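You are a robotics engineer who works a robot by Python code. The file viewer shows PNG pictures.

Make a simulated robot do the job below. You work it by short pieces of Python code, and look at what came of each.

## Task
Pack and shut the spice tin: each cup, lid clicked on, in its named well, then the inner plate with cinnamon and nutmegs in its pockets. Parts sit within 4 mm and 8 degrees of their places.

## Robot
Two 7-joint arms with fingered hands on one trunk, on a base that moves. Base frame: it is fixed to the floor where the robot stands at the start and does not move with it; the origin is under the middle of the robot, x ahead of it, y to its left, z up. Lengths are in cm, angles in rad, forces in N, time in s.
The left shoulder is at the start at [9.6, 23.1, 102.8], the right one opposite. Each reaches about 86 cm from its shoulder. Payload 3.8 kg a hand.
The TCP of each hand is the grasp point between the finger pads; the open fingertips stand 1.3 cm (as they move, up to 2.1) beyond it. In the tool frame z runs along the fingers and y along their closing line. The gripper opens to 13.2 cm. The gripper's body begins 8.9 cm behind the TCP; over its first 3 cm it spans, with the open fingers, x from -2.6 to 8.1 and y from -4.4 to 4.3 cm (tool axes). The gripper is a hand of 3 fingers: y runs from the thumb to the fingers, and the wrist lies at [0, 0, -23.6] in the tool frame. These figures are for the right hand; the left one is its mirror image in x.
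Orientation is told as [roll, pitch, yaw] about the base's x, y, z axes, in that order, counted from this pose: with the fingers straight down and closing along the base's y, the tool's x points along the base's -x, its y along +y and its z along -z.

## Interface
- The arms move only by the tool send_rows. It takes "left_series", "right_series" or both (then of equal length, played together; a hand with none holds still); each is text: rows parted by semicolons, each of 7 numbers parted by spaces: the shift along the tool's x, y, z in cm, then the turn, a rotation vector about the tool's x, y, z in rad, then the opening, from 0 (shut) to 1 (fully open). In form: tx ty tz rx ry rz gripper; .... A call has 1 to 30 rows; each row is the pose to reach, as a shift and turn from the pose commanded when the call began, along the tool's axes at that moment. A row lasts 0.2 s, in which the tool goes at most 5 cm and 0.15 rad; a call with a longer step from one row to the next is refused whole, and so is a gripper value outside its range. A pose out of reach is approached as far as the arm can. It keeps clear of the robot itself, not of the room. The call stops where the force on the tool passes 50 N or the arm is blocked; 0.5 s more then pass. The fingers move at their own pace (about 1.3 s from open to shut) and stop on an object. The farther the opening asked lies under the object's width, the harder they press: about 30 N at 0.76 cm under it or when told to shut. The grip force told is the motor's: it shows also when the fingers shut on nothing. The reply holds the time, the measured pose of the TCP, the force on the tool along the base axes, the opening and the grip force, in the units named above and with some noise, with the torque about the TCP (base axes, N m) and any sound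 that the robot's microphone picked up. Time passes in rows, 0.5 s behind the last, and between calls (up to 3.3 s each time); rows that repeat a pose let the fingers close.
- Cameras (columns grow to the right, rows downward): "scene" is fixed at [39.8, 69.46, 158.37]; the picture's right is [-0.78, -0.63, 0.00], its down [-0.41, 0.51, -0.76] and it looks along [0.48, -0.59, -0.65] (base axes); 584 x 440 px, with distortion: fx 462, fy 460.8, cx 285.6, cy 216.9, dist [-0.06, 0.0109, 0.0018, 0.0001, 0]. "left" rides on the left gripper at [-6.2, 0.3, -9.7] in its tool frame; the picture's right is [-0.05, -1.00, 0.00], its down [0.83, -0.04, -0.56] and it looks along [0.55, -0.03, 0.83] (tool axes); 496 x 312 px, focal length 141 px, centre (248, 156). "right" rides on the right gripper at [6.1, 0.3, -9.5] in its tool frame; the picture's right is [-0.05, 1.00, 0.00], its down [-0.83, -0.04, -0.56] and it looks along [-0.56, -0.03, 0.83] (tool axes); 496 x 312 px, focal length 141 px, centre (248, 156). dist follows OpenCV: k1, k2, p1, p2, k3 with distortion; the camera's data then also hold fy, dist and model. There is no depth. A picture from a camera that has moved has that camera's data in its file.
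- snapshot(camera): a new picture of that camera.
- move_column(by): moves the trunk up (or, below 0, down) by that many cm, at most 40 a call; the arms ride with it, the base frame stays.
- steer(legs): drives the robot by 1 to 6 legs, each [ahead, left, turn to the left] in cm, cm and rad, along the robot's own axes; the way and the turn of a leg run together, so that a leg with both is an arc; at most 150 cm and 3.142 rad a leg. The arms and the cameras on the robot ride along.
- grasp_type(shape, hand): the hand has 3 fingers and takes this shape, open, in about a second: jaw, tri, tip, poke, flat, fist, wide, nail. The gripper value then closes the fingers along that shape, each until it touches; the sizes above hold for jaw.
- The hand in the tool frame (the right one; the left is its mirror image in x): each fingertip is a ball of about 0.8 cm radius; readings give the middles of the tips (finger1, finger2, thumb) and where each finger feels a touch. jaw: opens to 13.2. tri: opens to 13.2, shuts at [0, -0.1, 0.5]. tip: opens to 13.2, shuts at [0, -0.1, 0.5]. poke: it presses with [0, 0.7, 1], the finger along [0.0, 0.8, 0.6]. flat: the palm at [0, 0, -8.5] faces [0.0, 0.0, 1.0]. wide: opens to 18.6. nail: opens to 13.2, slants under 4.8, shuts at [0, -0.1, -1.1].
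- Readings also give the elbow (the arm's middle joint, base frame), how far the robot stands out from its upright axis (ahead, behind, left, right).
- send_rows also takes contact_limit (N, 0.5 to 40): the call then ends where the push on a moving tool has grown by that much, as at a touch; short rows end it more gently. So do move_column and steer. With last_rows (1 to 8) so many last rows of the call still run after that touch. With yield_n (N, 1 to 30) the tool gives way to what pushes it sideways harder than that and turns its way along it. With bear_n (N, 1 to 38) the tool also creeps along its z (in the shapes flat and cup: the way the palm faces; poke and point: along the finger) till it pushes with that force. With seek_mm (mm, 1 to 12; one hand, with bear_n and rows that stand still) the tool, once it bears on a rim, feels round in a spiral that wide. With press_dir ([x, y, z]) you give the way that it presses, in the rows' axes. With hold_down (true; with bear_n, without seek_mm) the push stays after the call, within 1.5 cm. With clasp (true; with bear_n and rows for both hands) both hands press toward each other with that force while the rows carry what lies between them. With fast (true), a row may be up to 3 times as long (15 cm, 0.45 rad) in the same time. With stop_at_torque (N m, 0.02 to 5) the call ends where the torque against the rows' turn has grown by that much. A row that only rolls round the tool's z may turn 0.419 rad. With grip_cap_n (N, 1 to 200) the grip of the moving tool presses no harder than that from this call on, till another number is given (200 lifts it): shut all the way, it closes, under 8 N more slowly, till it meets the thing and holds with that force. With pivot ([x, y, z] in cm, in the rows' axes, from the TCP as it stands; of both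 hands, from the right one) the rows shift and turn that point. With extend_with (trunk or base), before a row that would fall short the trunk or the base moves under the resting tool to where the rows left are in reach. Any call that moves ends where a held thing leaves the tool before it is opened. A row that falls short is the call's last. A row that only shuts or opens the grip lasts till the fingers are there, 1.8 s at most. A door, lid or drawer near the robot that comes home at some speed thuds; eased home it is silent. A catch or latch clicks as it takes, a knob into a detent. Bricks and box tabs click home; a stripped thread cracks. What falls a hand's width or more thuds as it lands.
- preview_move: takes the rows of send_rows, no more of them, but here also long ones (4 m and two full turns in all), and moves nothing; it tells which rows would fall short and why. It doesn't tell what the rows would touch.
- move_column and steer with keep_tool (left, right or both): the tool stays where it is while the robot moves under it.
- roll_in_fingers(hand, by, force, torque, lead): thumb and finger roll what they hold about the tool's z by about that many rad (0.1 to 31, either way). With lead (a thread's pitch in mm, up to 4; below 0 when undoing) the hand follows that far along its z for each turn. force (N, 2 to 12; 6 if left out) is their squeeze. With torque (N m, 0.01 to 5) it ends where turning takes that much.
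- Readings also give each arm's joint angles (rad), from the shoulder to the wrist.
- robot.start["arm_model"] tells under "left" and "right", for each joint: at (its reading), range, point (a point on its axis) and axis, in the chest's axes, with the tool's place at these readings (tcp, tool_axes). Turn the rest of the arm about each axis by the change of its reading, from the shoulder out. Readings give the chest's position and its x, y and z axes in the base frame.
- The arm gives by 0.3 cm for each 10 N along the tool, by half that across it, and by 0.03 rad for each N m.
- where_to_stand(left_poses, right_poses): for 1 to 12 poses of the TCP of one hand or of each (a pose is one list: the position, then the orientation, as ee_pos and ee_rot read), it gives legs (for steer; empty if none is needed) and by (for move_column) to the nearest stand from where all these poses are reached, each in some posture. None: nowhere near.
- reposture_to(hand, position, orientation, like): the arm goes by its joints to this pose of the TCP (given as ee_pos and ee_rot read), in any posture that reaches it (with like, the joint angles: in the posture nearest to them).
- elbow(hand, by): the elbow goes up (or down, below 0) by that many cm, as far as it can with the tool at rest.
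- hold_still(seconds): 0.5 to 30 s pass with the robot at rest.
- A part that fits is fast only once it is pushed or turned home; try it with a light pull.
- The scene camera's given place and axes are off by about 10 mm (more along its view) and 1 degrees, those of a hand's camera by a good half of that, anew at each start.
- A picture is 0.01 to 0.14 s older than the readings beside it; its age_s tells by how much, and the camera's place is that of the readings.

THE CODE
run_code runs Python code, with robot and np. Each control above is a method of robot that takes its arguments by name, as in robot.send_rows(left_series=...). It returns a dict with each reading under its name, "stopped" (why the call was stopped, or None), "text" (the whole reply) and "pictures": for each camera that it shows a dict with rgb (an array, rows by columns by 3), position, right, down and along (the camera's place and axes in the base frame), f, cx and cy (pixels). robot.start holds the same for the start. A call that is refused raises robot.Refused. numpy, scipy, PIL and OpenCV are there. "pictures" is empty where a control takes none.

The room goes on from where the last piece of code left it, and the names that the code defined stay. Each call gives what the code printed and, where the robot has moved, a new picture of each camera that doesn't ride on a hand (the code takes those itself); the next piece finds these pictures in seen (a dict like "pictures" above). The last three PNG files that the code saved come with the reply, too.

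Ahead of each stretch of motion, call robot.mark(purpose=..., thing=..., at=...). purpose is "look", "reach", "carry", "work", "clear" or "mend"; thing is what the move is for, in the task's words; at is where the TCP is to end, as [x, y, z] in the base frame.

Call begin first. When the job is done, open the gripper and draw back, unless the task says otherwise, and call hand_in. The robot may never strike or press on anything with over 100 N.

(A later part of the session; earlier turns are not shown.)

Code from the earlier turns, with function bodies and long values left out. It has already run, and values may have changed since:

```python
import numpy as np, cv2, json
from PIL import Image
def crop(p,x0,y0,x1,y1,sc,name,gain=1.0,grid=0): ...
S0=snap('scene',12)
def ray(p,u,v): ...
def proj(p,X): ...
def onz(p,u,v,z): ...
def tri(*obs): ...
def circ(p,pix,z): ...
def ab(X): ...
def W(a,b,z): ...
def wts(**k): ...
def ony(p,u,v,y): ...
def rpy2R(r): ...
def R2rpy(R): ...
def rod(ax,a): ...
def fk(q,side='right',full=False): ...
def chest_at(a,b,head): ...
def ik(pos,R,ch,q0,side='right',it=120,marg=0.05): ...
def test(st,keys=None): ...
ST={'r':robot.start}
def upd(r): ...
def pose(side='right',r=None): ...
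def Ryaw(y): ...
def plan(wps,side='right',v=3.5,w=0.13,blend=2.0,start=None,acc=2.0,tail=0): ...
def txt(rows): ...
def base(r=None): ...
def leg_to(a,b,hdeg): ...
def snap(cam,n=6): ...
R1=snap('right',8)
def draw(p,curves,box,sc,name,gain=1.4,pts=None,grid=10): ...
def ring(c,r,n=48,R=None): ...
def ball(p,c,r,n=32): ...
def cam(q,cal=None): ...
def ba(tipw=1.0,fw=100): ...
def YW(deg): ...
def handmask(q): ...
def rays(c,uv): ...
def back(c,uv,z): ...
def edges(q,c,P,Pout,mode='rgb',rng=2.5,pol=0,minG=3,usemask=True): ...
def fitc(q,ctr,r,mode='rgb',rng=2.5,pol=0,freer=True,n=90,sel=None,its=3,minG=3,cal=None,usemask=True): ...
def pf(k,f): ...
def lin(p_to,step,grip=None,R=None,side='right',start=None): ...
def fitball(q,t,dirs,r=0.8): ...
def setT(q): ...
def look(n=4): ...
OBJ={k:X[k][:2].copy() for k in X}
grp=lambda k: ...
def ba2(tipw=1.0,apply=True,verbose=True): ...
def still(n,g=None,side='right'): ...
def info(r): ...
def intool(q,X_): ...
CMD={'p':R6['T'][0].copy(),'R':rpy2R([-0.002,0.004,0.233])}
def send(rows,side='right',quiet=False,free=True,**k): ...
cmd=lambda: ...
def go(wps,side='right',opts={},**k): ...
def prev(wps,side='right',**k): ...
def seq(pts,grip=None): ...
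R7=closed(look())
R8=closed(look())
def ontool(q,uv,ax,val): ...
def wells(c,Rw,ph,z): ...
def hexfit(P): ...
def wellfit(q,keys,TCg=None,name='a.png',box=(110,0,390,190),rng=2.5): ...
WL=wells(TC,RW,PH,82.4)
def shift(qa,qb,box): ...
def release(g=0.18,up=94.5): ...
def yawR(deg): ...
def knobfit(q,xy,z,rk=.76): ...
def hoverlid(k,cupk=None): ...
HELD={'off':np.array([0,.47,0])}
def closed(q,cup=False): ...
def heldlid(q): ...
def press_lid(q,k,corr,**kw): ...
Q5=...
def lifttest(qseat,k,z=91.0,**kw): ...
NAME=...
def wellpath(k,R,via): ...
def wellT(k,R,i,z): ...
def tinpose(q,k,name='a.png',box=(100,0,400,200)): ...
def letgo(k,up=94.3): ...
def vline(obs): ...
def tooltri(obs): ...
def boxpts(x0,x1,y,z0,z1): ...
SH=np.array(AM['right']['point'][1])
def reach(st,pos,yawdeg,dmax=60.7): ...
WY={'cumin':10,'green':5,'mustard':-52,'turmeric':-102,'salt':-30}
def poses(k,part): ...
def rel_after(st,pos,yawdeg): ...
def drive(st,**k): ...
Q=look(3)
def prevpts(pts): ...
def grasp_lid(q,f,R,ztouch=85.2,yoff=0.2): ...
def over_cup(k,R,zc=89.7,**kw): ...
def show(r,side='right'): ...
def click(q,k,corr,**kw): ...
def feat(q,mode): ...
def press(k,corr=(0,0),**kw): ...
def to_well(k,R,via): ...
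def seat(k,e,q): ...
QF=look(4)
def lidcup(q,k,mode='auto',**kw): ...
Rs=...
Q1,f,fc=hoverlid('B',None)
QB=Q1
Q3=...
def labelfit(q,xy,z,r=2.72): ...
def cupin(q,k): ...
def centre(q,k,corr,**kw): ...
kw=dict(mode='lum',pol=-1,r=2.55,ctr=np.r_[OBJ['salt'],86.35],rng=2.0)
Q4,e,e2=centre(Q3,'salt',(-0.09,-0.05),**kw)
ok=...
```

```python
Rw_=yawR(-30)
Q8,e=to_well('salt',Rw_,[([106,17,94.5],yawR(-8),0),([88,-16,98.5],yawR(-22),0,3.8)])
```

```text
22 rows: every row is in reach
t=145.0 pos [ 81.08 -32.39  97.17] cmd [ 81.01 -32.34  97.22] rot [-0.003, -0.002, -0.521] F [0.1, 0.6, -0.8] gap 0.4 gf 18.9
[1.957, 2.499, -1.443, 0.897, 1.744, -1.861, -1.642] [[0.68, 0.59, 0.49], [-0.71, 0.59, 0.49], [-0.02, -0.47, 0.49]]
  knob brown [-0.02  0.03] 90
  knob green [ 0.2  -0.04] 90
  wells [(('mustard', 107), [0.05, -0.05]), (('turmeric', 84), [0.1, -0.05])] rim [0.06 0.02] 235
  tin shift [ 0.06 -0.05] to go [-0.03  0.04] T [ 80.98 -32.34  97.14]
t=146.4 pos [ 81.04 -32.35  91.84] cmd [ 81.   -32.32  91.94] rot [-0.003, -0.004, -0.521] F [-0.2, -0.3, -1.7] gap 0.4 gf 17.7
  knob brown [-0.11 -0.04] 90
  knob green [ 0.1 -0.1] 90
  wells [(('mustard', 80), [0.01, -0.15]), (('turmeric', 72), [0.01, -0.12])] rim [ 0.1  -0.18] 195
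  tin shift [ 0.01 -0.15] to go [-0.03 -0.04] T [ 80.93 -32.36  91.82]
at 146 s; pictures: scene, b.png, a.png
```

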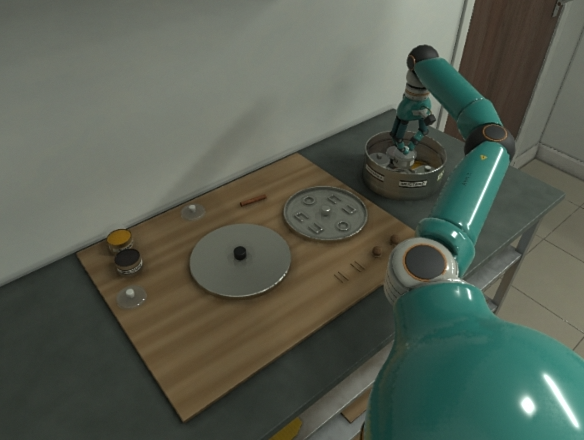

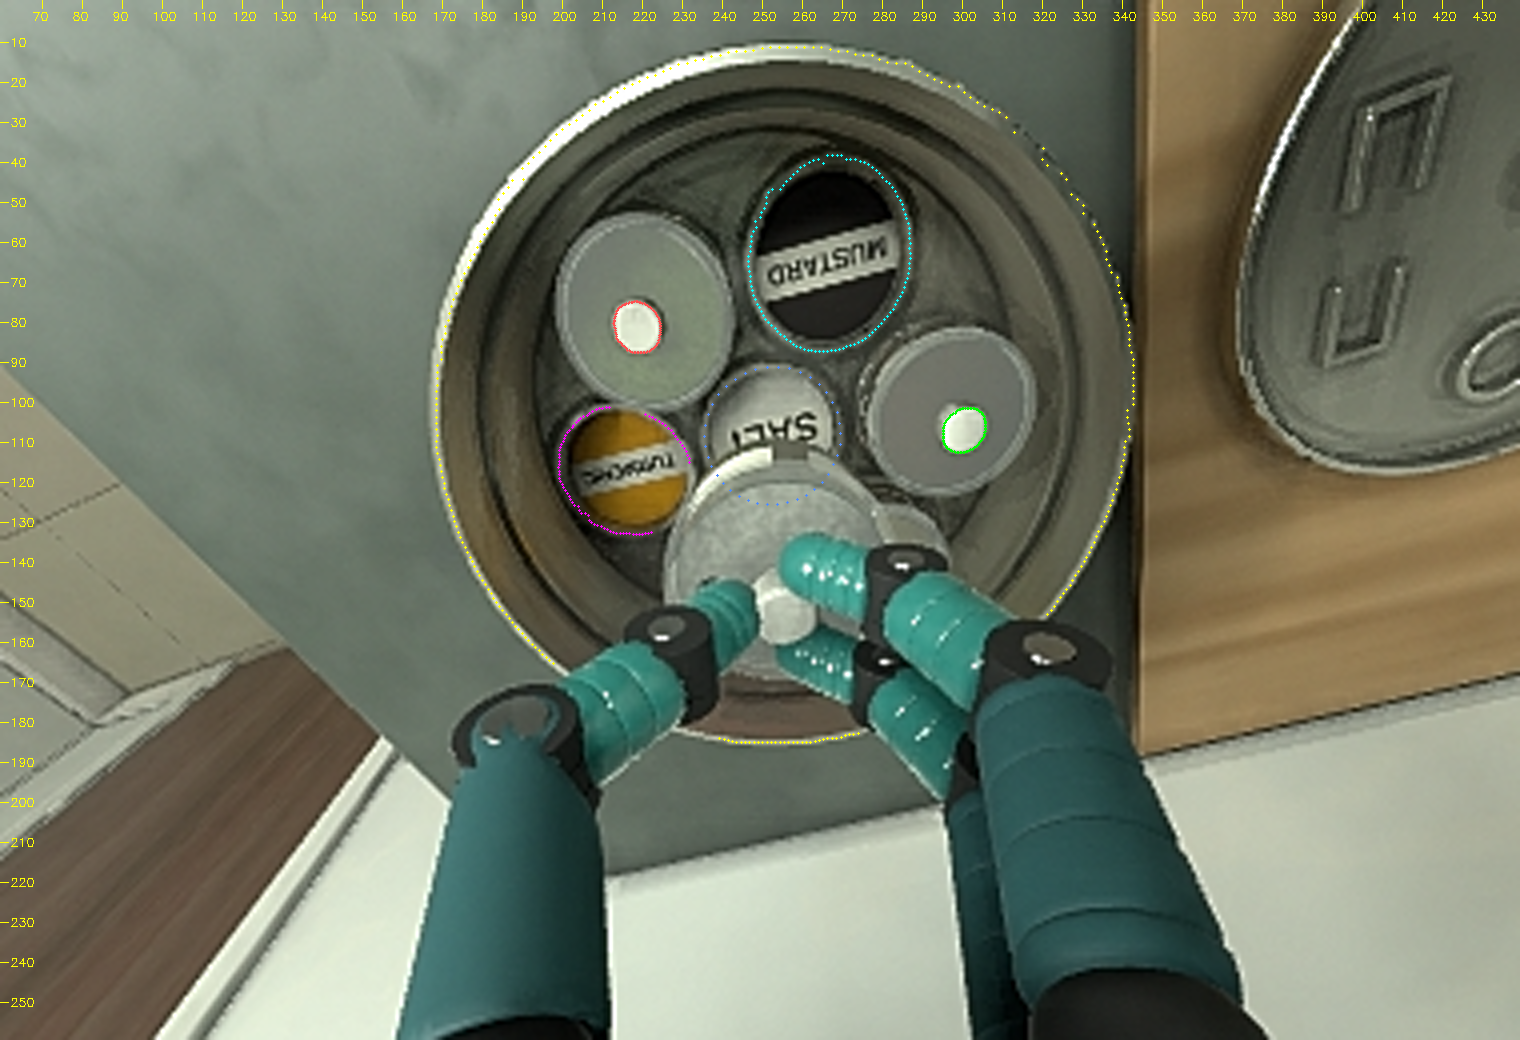

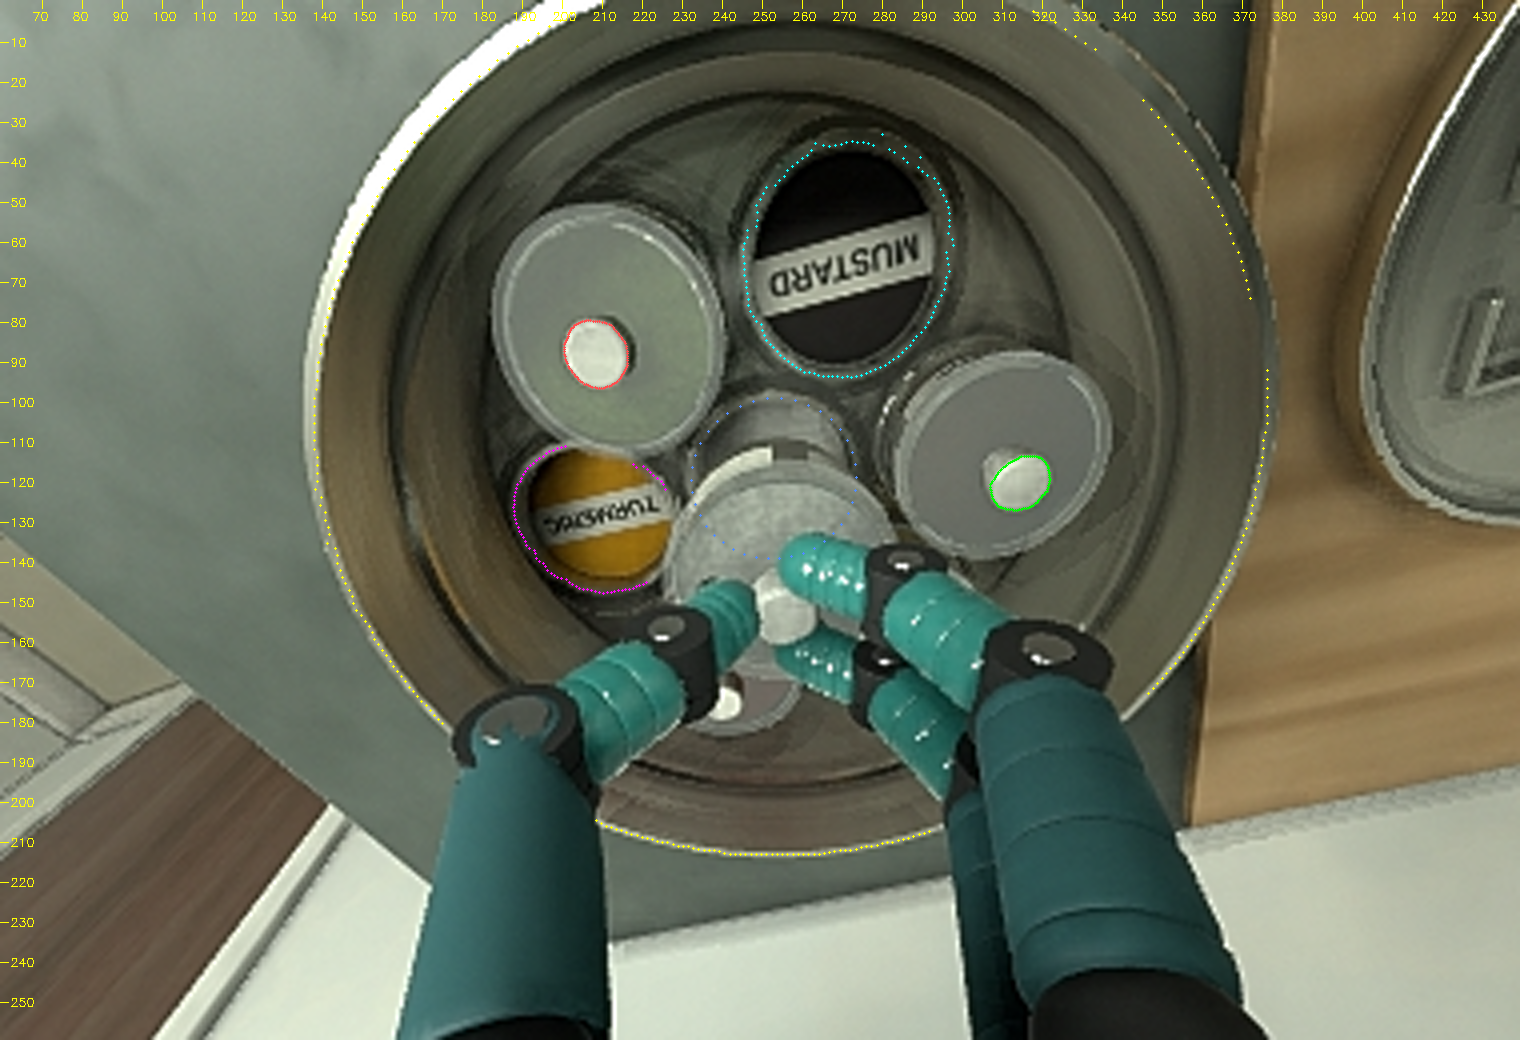

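```python
QT=Q8
ok=seat('salt',e*0.8,Q8)
if ok:
    Q9=letgo('salt')
    Rm_=yawR(12); hv=np.r_[OBJ['D'],87.4]-Rm_@[0,.2,0]
    wp=[([86,-17,95.5],yawR(-20),0.21),(hv+[-2.0,-4.5,4.5],Rm_,0.21),(hv+[-0.2,-0.3,1.0],Rm_,0.21,1.8),(hv,Rm_,0.21,1.2)]
    prevpts([(w[0],w[1]) for w in wp]+[(hv-[0,0,2.3],Rm_),(hv+[0,0,2.4],Rm_),(np.r_[OBJ['mustard'],90.3],Rm_),(np.r_[OBJ['mustard'],87.8],Rm_),(np.r_[OBJ['mustard'],91],Rm_)])
```

```text
t=150.4 pos [ 80.83 -32.38  87.72] cmd [ 80.97 -32.35  87.72] rot [-0.003, -0.004, -0.521] F [0.1, 0.3, 1.3] gap 0.36 gf 18.1
   | stopped in row 18 (right hand): the force on the tool changed by as much as was asked; the commanded pose now lies on the row's line, as far along as the tool got
  knob brown [-0.14  0.02] 90
  knob red [0.   0.02] 86
  knob green [ 0.07 -0.04] 88
  wells [(('mustard', 85), [0.0, -0.12])] rim [ 0.07 -0.13] 121
  tin shift [ 0.04 -0.12] to go [ 0.17 -0.02] T [ 80.76 -32.35  87.73]
seat z 87.72667471982643
t=153.2 pos [ 80.75 -32.2   94.25] cmd [ 80.89 -32.3   94.28] rot [-0.003, -0.004, -0.521] F [0.4, 0.5, -0.5] gap 2.43 gf 0.0
  knob brown [-0.18  0.03] 90
  knob red [-0.08  0.08] 82
  knob green [ 0.04 -0.03] 90
  knob cumin [-0.37 -0.22] 42
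  knob salt [-0.14  0.02] 85
every row is in reach
at 153 s; pictures: scene, a.png, b.png
```

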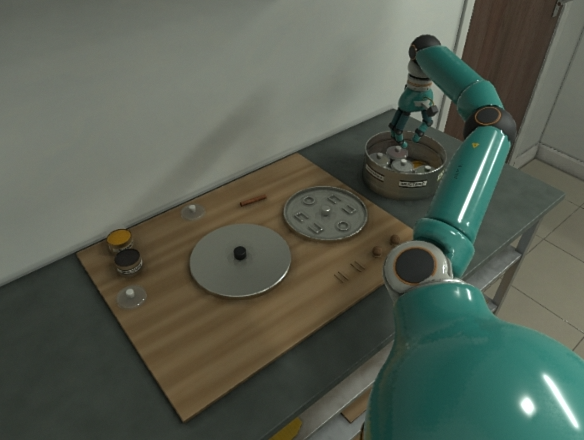

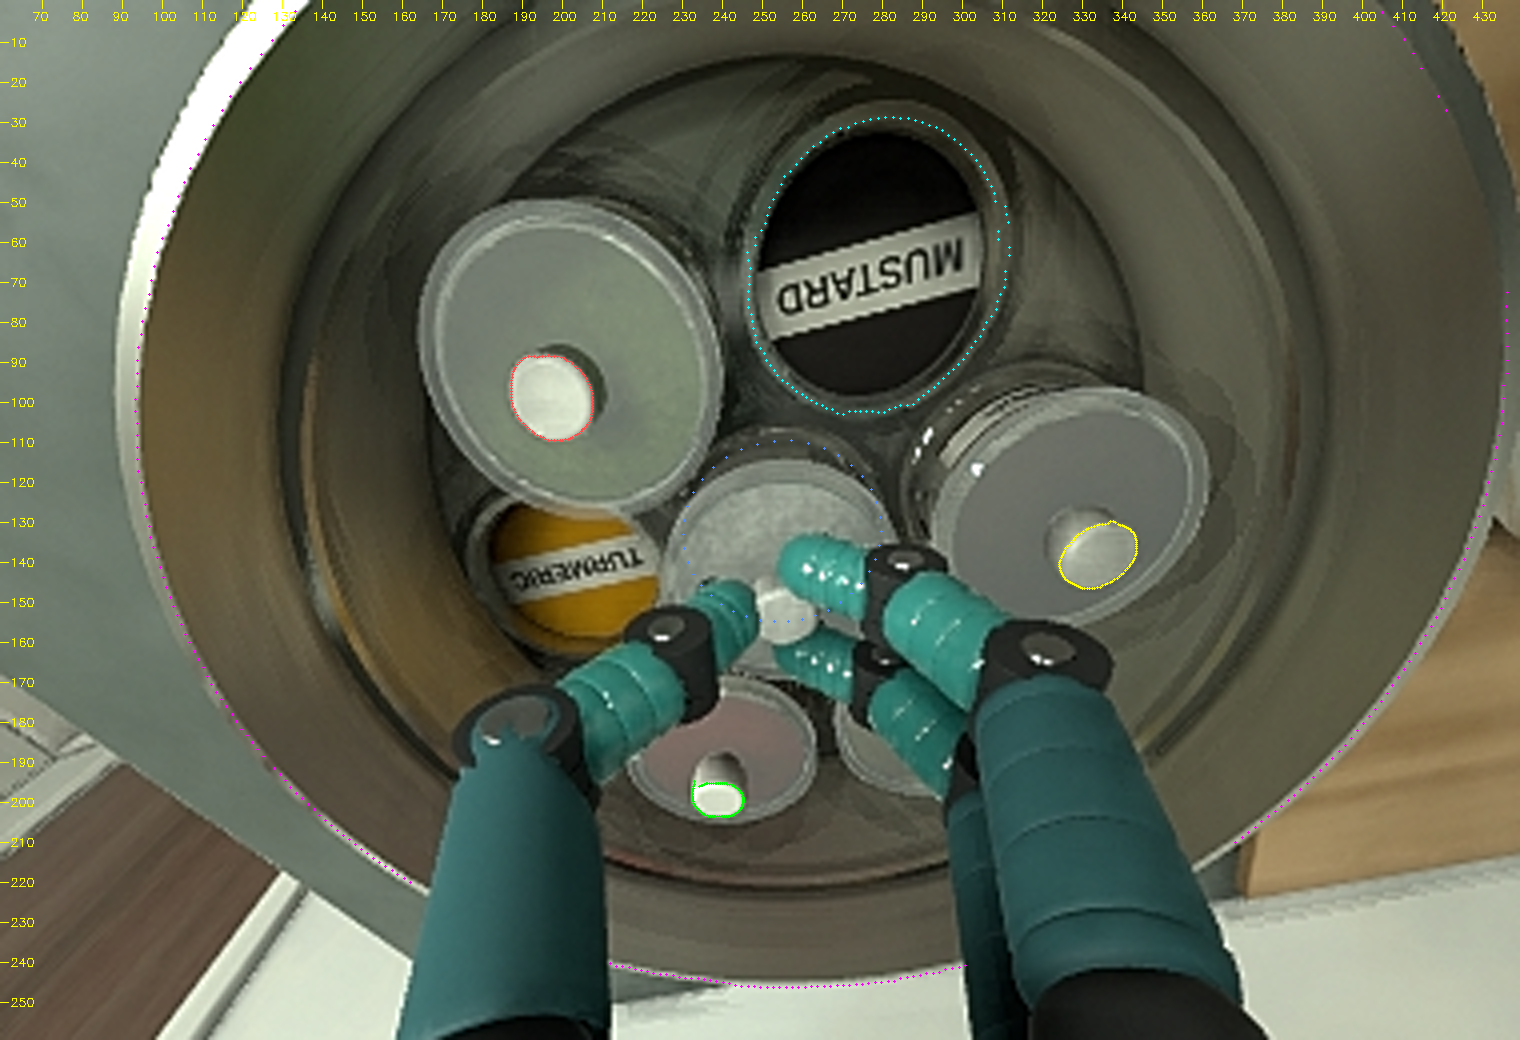

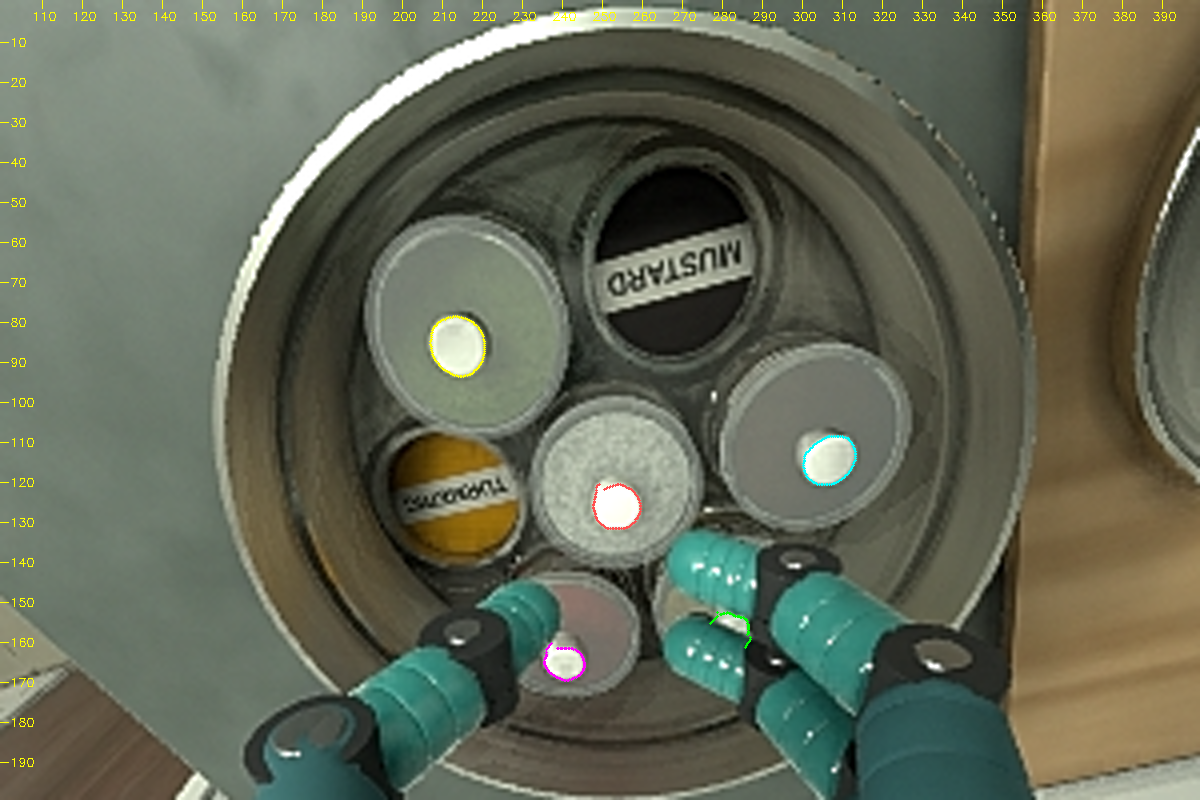

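```python
QT2=Q9
robot.mark(purpose='reach',thing='lid for the mustard cup',at=[hv[0],hv[1],85.2])
r=go(wp,v=4,tail=1)
Q1,f,fc=hoverlid('D','mustard')
os_=np.linalg.norm(f['c'][:2]-OBJ['D'])
if os_<0.5 and f['n']>60 and r['stopped'] is None:
    Image.open('a.png').save('b.png')
    Q2,ok=grasp_lid(Q1,f,Rm_); print(ok)
    if ok: Q3,fc=over_cup('mustard',Rm_,mode='lum',pol=1); t=cupin(Q3,'mustard')
```

```text
t=154.6 pos [ 82.5  -27.69  94.73] cmd [90.84 -0.14 91.8 ] rot [-0.002, 0.003, -0.471] F [0.3, 0.2, -0.5] gap 2.6 gf 0.0
   | right hand out of reach, approached as far as the arm can: row 3 (row 3: joint 2, 5 at its end (1 is at the shoulder); short by 3.8 cm and 0.035 rad)
Traceback (most recent call last):
  File "code78", line 5, in <module>
    Q1,f,fc=hoverlid('D','mustard')
            ~~~~~~~~^^^^^^^^^^^^^^^
  File "code43", line 13, in hoverlid
    q=look(4); f=knobfit(q,OBJ[k],HG['knob']); pf('knob',f); fl=fitc(q,np.r_[f['c'][:2],83.4],3.06,'wood',2.0,pol=1,freer=False); pf('disc',fl)
                 ~~~~~~~^^^^^^^^^^^^^^^^^^^^^
  File "code43", line 7, in knobfit
    sub=im[v0-w:v0+w+1,u0-w:u0+w+1]; j=np.unravel_index(sub.argmax(),sub.shape); best=None
                                                        ~~~~~~~~~~^^
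ValueError: attempt to get argmax of an empty sequence
at 155 s; pictures: scene
```

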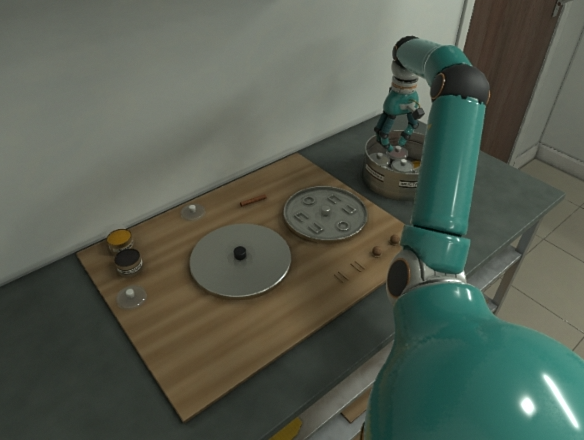

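```python
print(r['text'])
_send=send
def send(rows,side='right',quiet=False,free=True,**k):
    r=_send(rows,side,True,free,**k)
    if side=='right' and ('out of reach' in r['text'] or np.linalg.norm(CMD['p']-pose()[0])>1.5):
        CMD['p'],CMD['R']=pose(); r['short']=True
    if not quiet: show(r,side)
    return r
CMD['p'],CMD['R']=pose()
for via in ([[90,-25,95.5],[98,-8,95]],[[88,-26,96],[96,-12,96]],[[92,-24,96]]):
    wp=[(v_,yawR(-18),0.21) for v_ in via]+[(hv+[-1.0,-5,4.5],Rm_,0.21),(hv+[-0.2,-0.3,1.0],Rm_,0.21,1.8),(hv,Rm_,0.21,1.2)]
    rr=prev(wp,v=3.8)
```

```text
time: 154.6
left_ee_pos: [26.21, 66.05, 22.74]
left_ee_rot: [0.0, 0.003, 2.026]
left_ft_force: [0.0, 1.1, -0.3]
left_wrist_torque: [0.0, -0.04, 0.01]
left_finger_gap: 4.02
left_grip_force: 0.0
left_shape: jaw
left_fingertips: [[-1.17, 2.7, 0.52], [1.18, 2.75, 0.44], [-0.01, -2.87, 0.34]]
left_joint angles: [0.202, 0.663, -0.796, 1.211, -2.862, 0.517, 0.716]
left_elbow: [14.1, 68.79, 73.83]
right_ee_pos: [82.5, -27.69, 94.73]
right_ee_rot: [-0.002, 0.003, -0.471]
right_ft_force: [0.3, 0.2, -0.5]
right_wrist_torque: [0.02, -0.03, 0.01]
right_finger_gap: 2.6
right_grip_force: 0.0
right_shape: jaw
right_fingertips: [[1.24, 2.07, 0.44], [-1.19, 2.08, 0.43], [-0.01, -2.23, 0.42]]
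right_joint angles: [0.935, 2.562, -1.679, 1.19, 2.848, -1.326, -1.908]
right_elbow: [62.59, -5.39, 122.92]
right hand out of reach, approached as far as the arm can: row 3 (row 3: joint 2, 5 at its end (1 is at the shoulder); short by 3.8 cm and 0.035 rad)
right joints allow a turn about the tool's z of: [4.887, -1.047]
trunk travel left (down, up): [-30.9, 17.3]
robot x, y, heading: [34.41, 31.72, 0.521]
stands out: [28.0, 28.8, 49.8, 79.8]
chest position: [39.19, 34.25, 101.05]
chest axes: [[0.7339, 0.4254, -0.5296], [-0.5014, 0.8652, 0.0001], [0.4582, 0.2655, 0.8482]]
stops so far: 1
25 rows: right hand would fall short: row 20, 21, 22, 23, 24, 25 (row 20: joint 2 at its end (1 is at the shoulder); short by 1.5 cm and 0.017 rad; another posture of the arm reaches the last pose; with extend_with the robot looks for a place from which the rows are in reach)
25 rows: right hand would fall short: row 20, 21, 22, 23, 24, 25 (row 20: joint 2 at its end (1 is at the shoulder); short by 1.6 cm and 0.017 rad; another posture of the arm reaches the last pose; with extend_with the robot looks for a place from which the rows are in reach)
25 rows: every row is in reach
at 155 s; pictures: scene
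```

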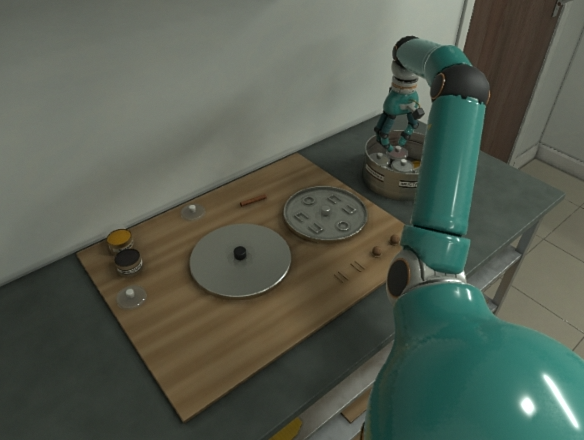

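```python
robot.mark(purpose='mend',thing='arm posture, on the way to the lid for the mustard cup',at=[93,-23,95.5])
r=go([([93,-23,95.5],yawR(-18),0.21)],v=3); print(r['right_joint angles'],r['right_elbow'])
if r['right_elbow'][2]>114:
    r=upd(robot.elbow(hand='right',by=float(110-r['right_elbow'][2]))); show(r); print(r['right_joint angles'],r['right_elbow'])
wp=[(hv+[-1.0,-5,4.5],Rm_,0.21),(hv+[-0.2,-0.3,1.0],Rm_,0.21,1.8),(hv,Rm_,0.21,1.2)]
rr=prev(wp,v=3.8)
```

```text
t=156.3 pos [ 93.03 -23.07  95.39] cmd [ 93.02 -23.04  95.43] rot [0.008, 0.001, -0.31] F [0.6, -1.1, 0.1] gap 2.71 gf 0.1
[1.171, 2.337, -1.302, 0.962, 2.396, -1.548, -1.696] [66.83, -8.49, 117.86]
t=158.1 pos [ 93.02 -23.09  95.38] cmd [ 93.02 -23.04  95.43] rot [0.01, -0.001, -0.312] F [1.6, 0.4, -0.5] gap 2.71 gf 0.0
[2.11, 2.267, -1.442, 0.977, 1.682, -1.866, -1.532] [66.47, -12.38, 110.03]
22 rows: every row is in reach
at 158 s; pictures: scene
```

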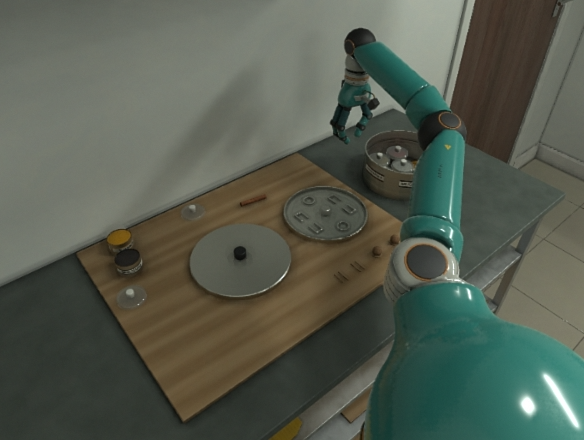

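```python
CMD['R']=rpy2R([0.008,0.0,-0.311])
robot.mark(purpose='reach',thing='lid for the mustard cup',at=[hv[0],hv[1],85.2])
wp=[(hv+[-1.0,-5,4.8],Rm_,0.21),(hv+[-0.2,-0.3,1.3],Rm_,0.21,1.8),(hv+[0,0,.2],Rm_,0.21,1.2)]
r=go(wp,v=3.8,tail=1); print(r['right_joint angles'])
if not r.get('short'): Q1,f,fc=hoverlid('D','mustard')
```

```text
t=162.8 pos [103.41  41.01  87.28] cmd [103.39  41.08  87.41] rot [-0.006, 0.0, 0.204] F [-0.8, 0.5, 0.6] gap 2.71 gf 0.0
[2.168, 1.101, -1.381, 1.162, 1.735, -1.672, -0.696]
knob      c=[103.35 41.31 84.97] r=0.760 rms=0.29 n=86
disc      c=[103.29 41.32 83.40] r=3.060 rms=0.57 n=45
model [103.32  41.38] in tool [-0.06  0.31  2.33] T [103.36  41.    87.3 ]
mustard   c=[110.26 36.40 86.55] r=2.659 rms=0.23 n=39
model [110.31  36.45]
at 163 s; pictures: scene, a.png
```

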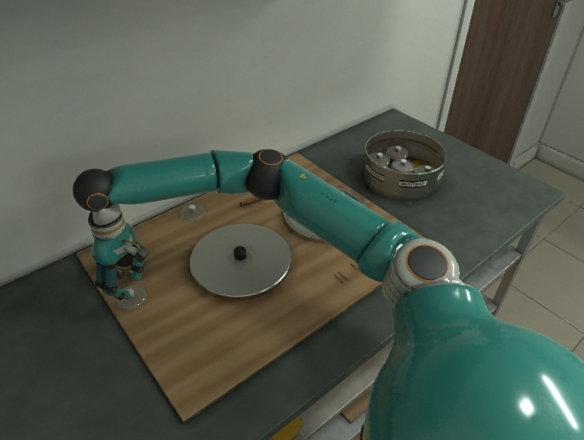

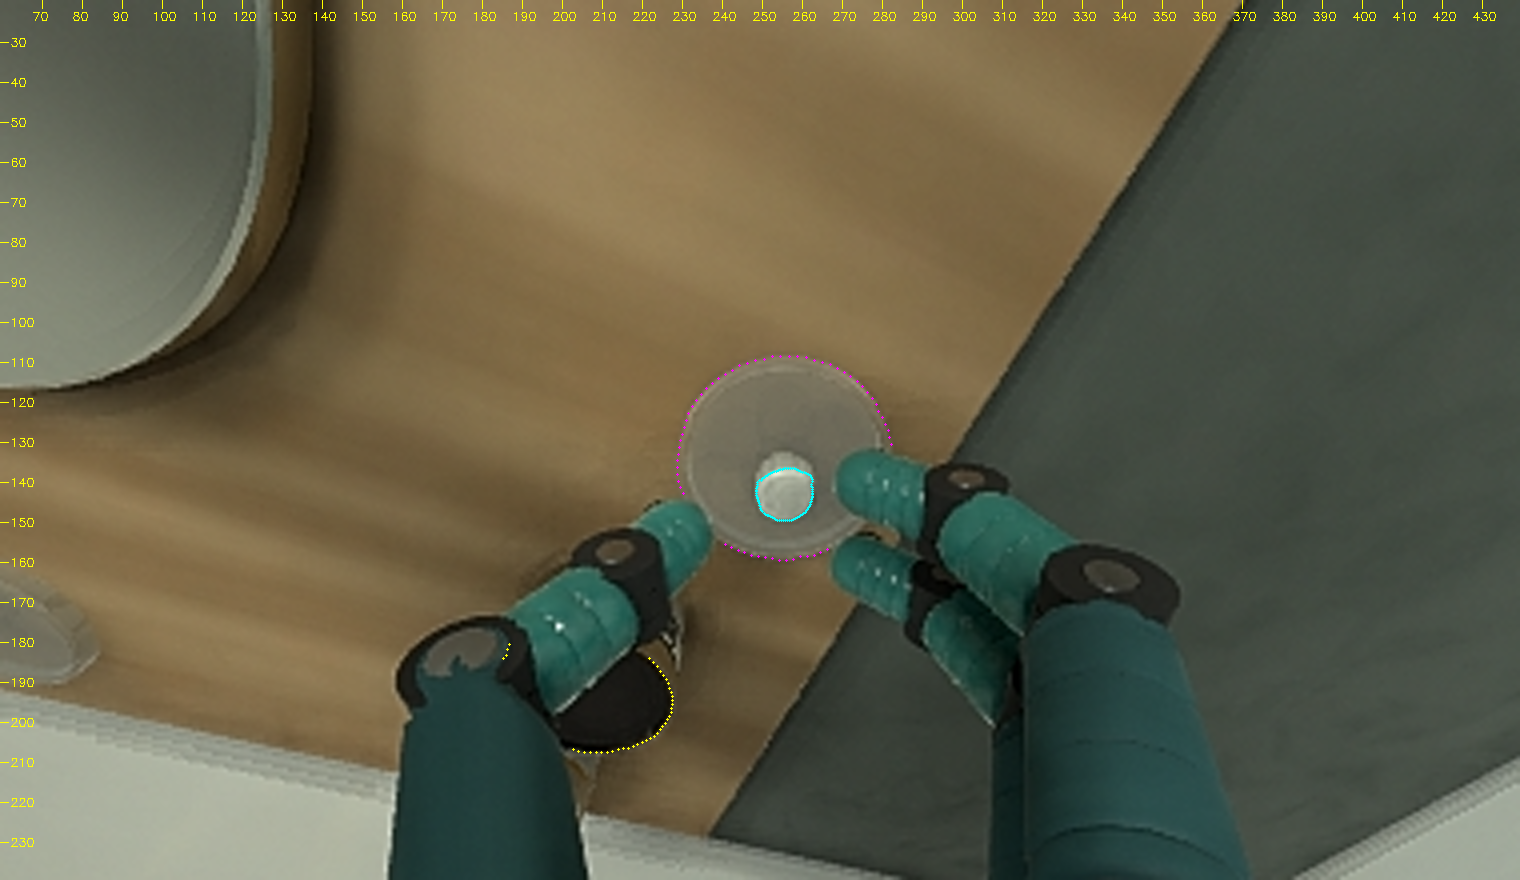

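```python
CMD['R']=rpy2R([-0.004,0.0,0.206])
Q2,ok=grasp_lid(Q1,f,Rm_); print(ok)
if ok:
    Q3,fc=over_cup('mustard',Rm_,mode='lum',pol=1); t=cupin(Q3,'mustard')
```

```text
t=163.9 pos [103.49  41.33  85.45] cmd [103.45  41.24  85.49] rot [-0.006, -0.001, 0.213] F [-0.3, 1.1, 0.0] gap 2.71 gf 0.0
t=166.3 pos [103.39  41.21  85.26] cmd [103.45  41.24  85.22] rot [-0.004, -0.003, 0.213] F [0.01, 0.03, 1.21] gap 0.57 gf 17.7
{'mean force': [0.01, 0.03, 1.21], 'wrist_torque': [0.05, 0.0, -0.02], 'fingertips': [[1.24, 0.77, 0.45], [-1.17, 0.92, 0.52], [-0.01, -1.17, 0.4]], 'touch': [[0.72, 0.45, 0.46], [-0.77, 0.65, 0.74], [0.07, -0.56, 0.43]]}
held: touch y 0.16 knob [-0.12  0.12  0.24] n 67 disc [0.15 0.14 1.75] 2.97 73
off [-0.05  0.15  0.  ]
True
t=168.7 pos [110.3   36.48  88.92] cmd [110.3   36.4   89.01] rot [-0.004, 0.001, 0.211] F [-0.6, 0.1, 0.7] gap 0.53 gf 17.5
cup       c=[110.36 36.51 86.50] r=2.670 rms=0.59 n=52
cup free r c=[110.44 36.55 86.50] r=2.732 rms=0.54 n=54
in tool: cup [-0.16  0.03  2.49] model cup [-0.11 -0.02  2.49] held [-0.05  0.15  0.  ] knob now [-0.07  0.14  0.24]
label says [-0.1   0.02] n 57 rms 0.33 held [-0.05  0.15  0.  ]
at 169 s; pictures: scene, a.png
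```

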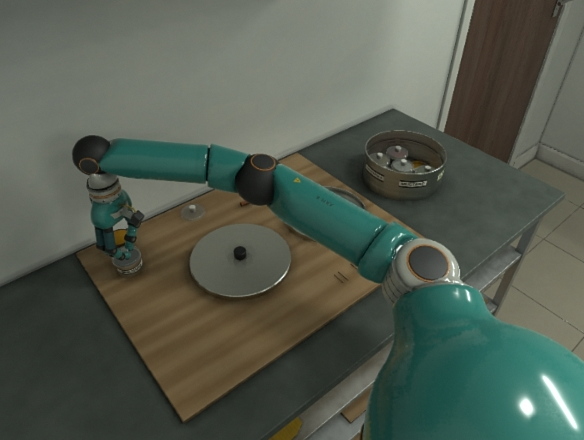

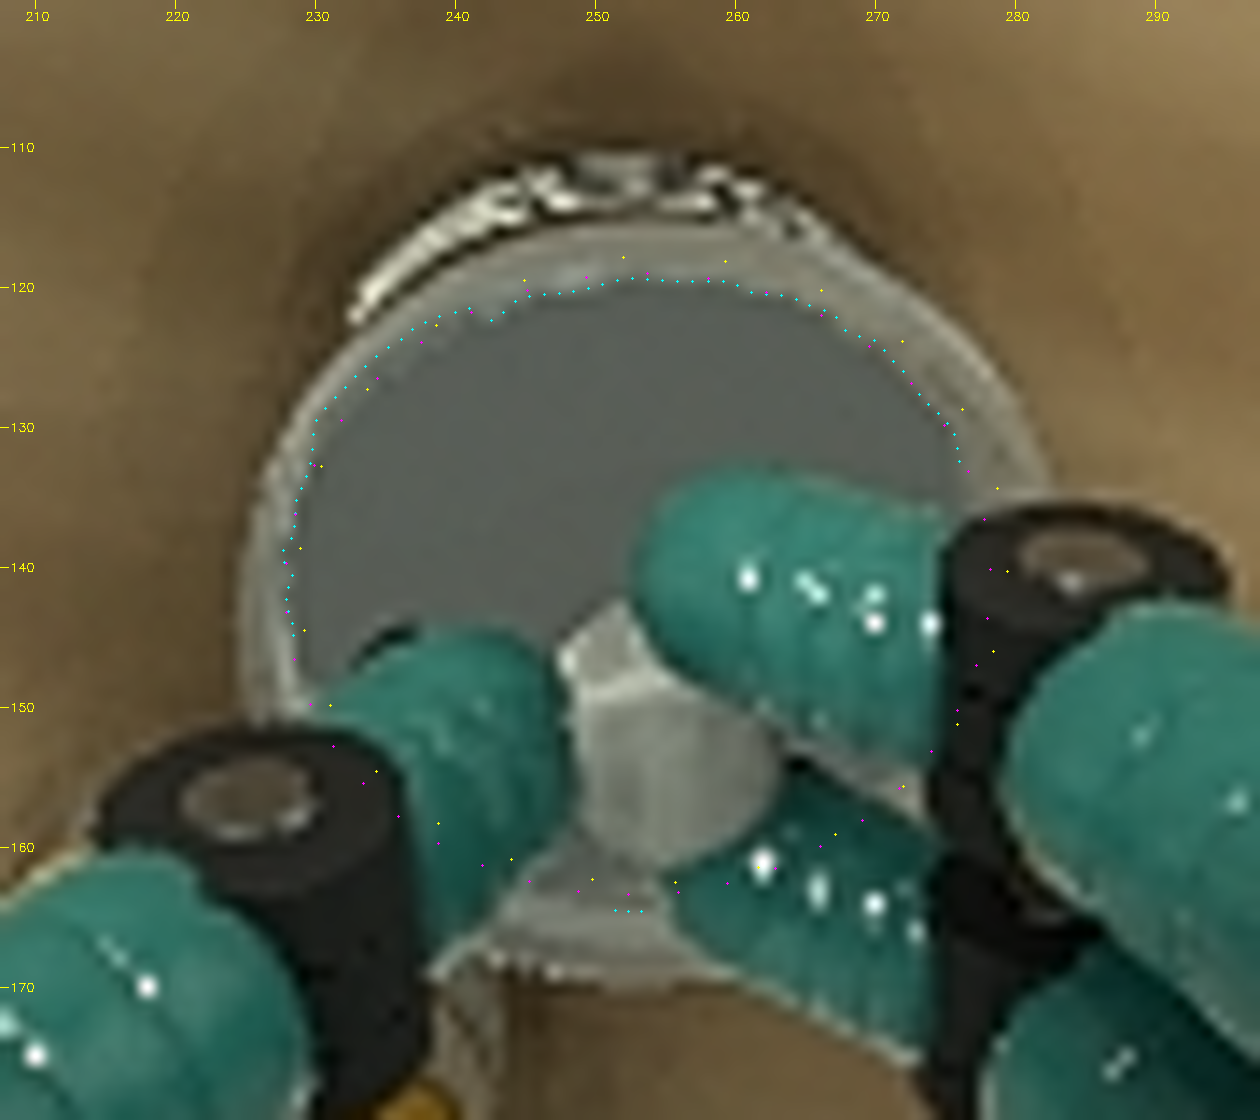

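```python
kw=dict(mode='lum',pol=1)
Q4,e,e2=centre(Q3,'mustard',(-0.06,-0.13),**kw)
em=(e+e2)/2
if np.linalg.norm(em)<0.13:
    Q6,ok=press('mustard',em*0.6,**kw); print(ok,HELD)
qn=np.array(ST['r']['right_joint angles'])
for h in [18,20,22,24,26,28,30]:
    ch=chest_at(27.1,38.1,np.radians(h)); o=[]
    for z in (87.7,92,98):
        q,e_,er=ik(np.r_[WL['mustard'][:2],z],yawR(-52),ch,qn,marg=0.01); o.append((q[[0,1,5]].round(2).tolist(),round(e_,2)))
    print(h,o)
```

```text
t=169.3 pos [110.35  36.3   89.  ] cmd [110.39  36.29  88.93] rot [-0.004, 0.001, 0.213] F [-0.1, 0.0, -0.1] gap 0.53 gf 18.1
cup       c=[110.39 36.44 86.50] r=2.670 rms=0.53 n=55
cup free r c=[110.47 36.48 86.50] r=2.733 rms=0.49 n=60
in tool: cup [-0.14  0.09  2.46] model cup [-0.07  0.12  2.46] held [-0.05  0.15  0.  ] knob now [-0.07  0.15  0.24]
left [-0.1  -0.06]
label says [-0.06  0.09] n 62 rms 0.33 held [-0.05  0.15  0.  ]
left (disc) [-0.1  -0.06] (label) [-0.01 -0.06]
t=170.9 pos [110.28  36.13  88.32] cmd [110.43  36.26  87.96] rot [0.002, -0.005, 0.211] F [0.84, -1.2, 12.12] gap 0.58 gf 18.3
   | heard: snap
{'mean force': [0.84, -1.2, 12.12], 'wrist_torque': [-0.03, -0.06, 0.02], 'fingertips': [[1.2, 0.74, 0.34], [-1.17, 0.92, 0.52], [-0.03, -1.22, 0.32]], 'touch': [[0.67, 0.48, 0.51], [-0.86, 0.61, 0.79], [0.12, -0.75, 0.68]]}
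cup       c=[110.29 36.41 86.50] r=2.670 rms=0.40 n=69
cup free r c=[110.31 36.43 86.50] r=2.694 rms=0.38 n=67
in tool: cup [-0.11  0.19  1.88] model cup [-0.14  0.23  1.88] held [-0.05  0.15  0.  ] knob now [-0.12  0.13  0.24]
t=172.0 pos [110.24  36.14  90.46] cmd [110.36  36.22  90.81] rot [-0.003, 0.002, 0.21] F [0.0, -0.3, -0.6] gap 0.54 gf 18.5
cup disc shift (array([-0.29, -0.2 ]), 0.42) label (array([-0.48, -0.15]), 0.68) touch [[0.67, 0.5, 0.49], [-0.65, 0.53, 0.48], [0.0, -0.58, 0.46]]
True {'off': array([-0.08,  0.17,  0.  ])}
18 [([1.92, 2.21, -1.55], np.float64(0.0)), ([2.01, 2.2, -1.71], np.float64(0.0)), ([2.15, 2.14, -1.94], np.float64(0.0))]
20 [([1.92, 2.27, -1.54], np.float64(0.0)), ([2.0, 2.25, -1.71], np.float64(0.0)), ([2.13, 2.19, -1.94], np.float64(0.0))]
22 [([1.92, 2.32, -1.54], np.float64(0.0)), ([2.0, 2.31, -1.7], np.float64(0.0)), ([2.12, 2.25, -1.94], np.float64(0.0))]
24 [([1.93, 2.37, -1.54], np.float64(0.0)), ([2.0, 2.36, -1.7], np.float64(0.01)), ([2.11, 2.3, -1.94], np.float64(0.0))]
26 [([1.93, 2.43, -1.53], np.float64(0.0)), ([2.0, 2.41, -1.7], np.float64(0.0)), ([2.1, 2.35, -1.94], np.float64(0.0))]
28 [([1.94, 2.48, -1.53], np.float64(0.0)), ([2.0, 2.46, -1.7], np.float64(0.0)), ([2.09, 2.4, -1.94], np.float64(0.0))]
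30 [([1.94, 2.52, -1.54], np.float64(0.0)), ([2.0, 2.51, -1.71], np.float64(0.0)), ([2.09, 2.45, -1.94], np.float64(0.0))]
at 172 s; pictures: scene, a.png, b.png
```

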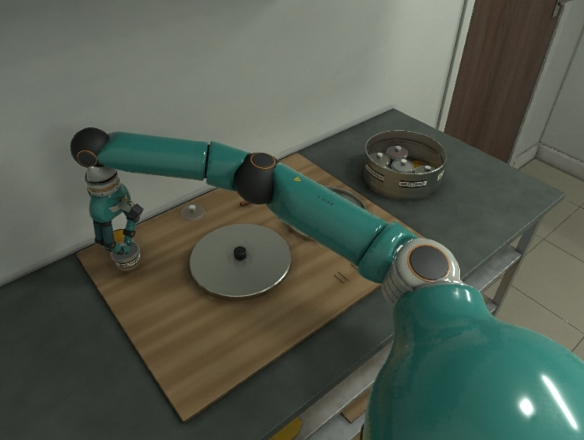

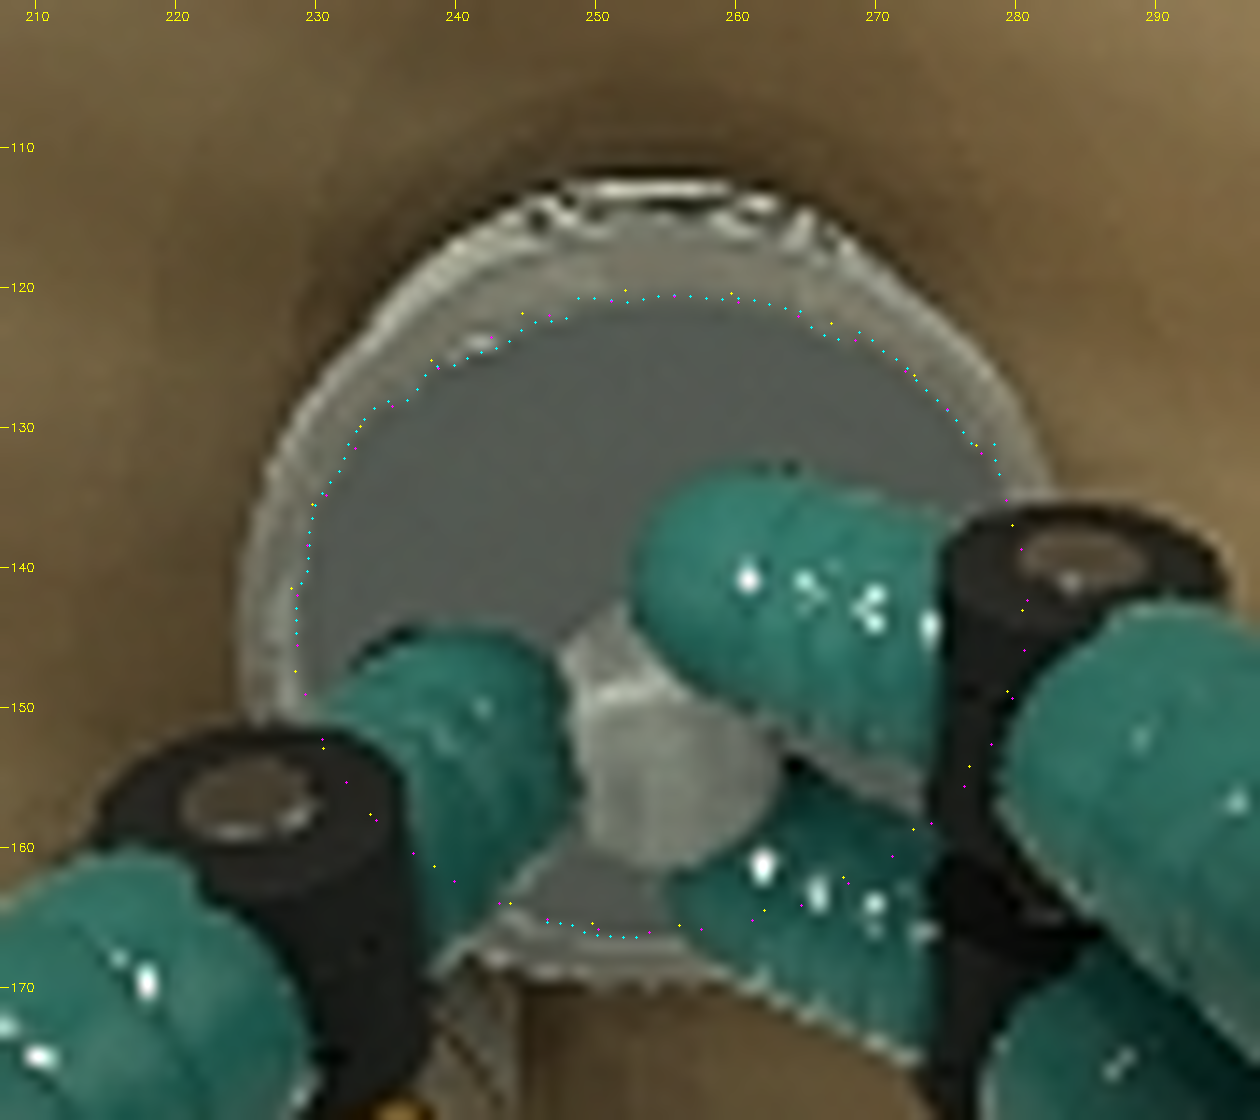

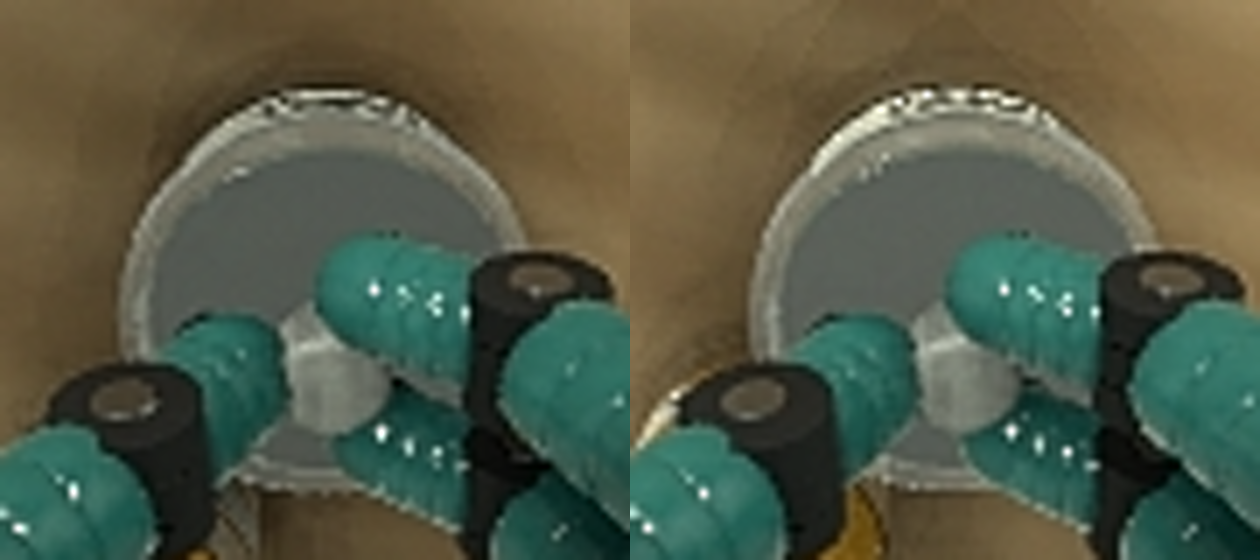

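```python
import inspect
print(CMD, base())
print(WL, WY if 'WY' in globals() else None)
```

```text
{'p': array([110.36,  36.22,  90.81]), 'R': array([[-0.98, -0.21, -0.  ],
       [-0.21,  0.98, -0.  ],
       [ 0.  , -0.  , -1.  ]])} [27.1  38.16 41.79]
{'red': array([ 85.39, -37.2 ,  82.4 ]), 'cumin': array([ 87.66, -30.83,  82.4 ]), 'brown': array([ 83.28, -25.68,  82.4 ]), 'mustard': array([ 76.63, -26.9 ,  82.4 ]), 'green': array([ 74.36, -33.27,  82.4 ]), 'turmeric': array([ 78.74, -38.42,  82.4 ]), 'salt': array([ 81.01, -32.05,  82.4 ])} {'cumin': 10, 'green': 5, 'mustard': -52, 'turmeric': -102, 'salt': -30}
at 172 s; pictures: none, as the robot has not moved
```

```python
for st in [(27.1,38,22),(27.1,38,24),(27.1,38,26)]:
    ch=chest_at(st[0],st[1],np.radians(st[2])); sh=ch[0]+ch[1]@SH
    print(st,'shoulder',sh,[reach(st,wellT('mustard',yawR(-52),0,z),-52) for z in (87.7,98.3)])
    for pos,yw in [((102,2,97),-20),((95,-8,98.5),-30),((88,-18,98.5),-42)]:
        print('  ',pos,reach(st,pos,yw),rel_after(st,pos,yw))
```

```text
(27.1, 38, 22) shoulder [ 47.71  10.31 102.84] [(np.True_, np.float64(47.807455779188786)), (np.True_, np.float64(50.76680422164755))]
   (102, 2, 97) (np.True_, np.float64(57.72147777505416)) (array([108.05,  26.8 ,  97.  ]), np.float64(-0.20889887368410598))
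   (95, -8, 98.5) (np.True_, np.float64(54.24520346226903)) (array([104.85,  15.02,  98.5 ]), np.float64(-10.208898873684106))
   (88, -18, 98.5) (np.True_, np.float64(52.87518031921835)) (array([101.65,   3.24,  98.5 ]), np.float64(-22.208898873684106))
(27.1, 38, 24) shoulder [ 48.45  10.79 102.84] [(np.True_, np.float64(47.747238851211875)), (np.True_, np.float64(50.71010156482312))]
   (102, 2, 97) (np.True_, np.float64(57.10361856314834)) (array([107.84,  24.24,  97.  ]), np.float64(-2.2088988736841095))
   (95, -8, 98.5) (np.True_, np.float64(53.772077564035676)) (array([104.23,  12.57,  98.5 ]), np.float64(-12.20889887368411))
   (88, -18, 98.5) (np.True_, np.float64(52.57869236772438)) (array([100.62,   0.91,  98.5 ]), np.float64(-24.20889887368411))
(27.1, 38, 26) shoulder [ 49.16  11.3  102.84] [(np.True_, np.float64(47.73311215649231)), (np.True_, np.float64(50.6968004803486))]
   (102, 2, 97) (np.True_, np.float64(56.51277033454609)) (array([107.53,  21.68,  97.  ]), np.float64(-4.208898873684111))
   (95, -8, 98.5) (np.True_, np.float64(53.33303461378298)) (array([103.52,  10.15,  98.5 ]), np.float64(-14.208898873684111))
   (88, -18, 98.5) (np.True_, np.float64(52.322093271817735)) (array([99.5 , -1.38, 98.5 ]), np.float64(-26.208898873684113))
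at 172 s; pictures: none, as the robot has not moved
```

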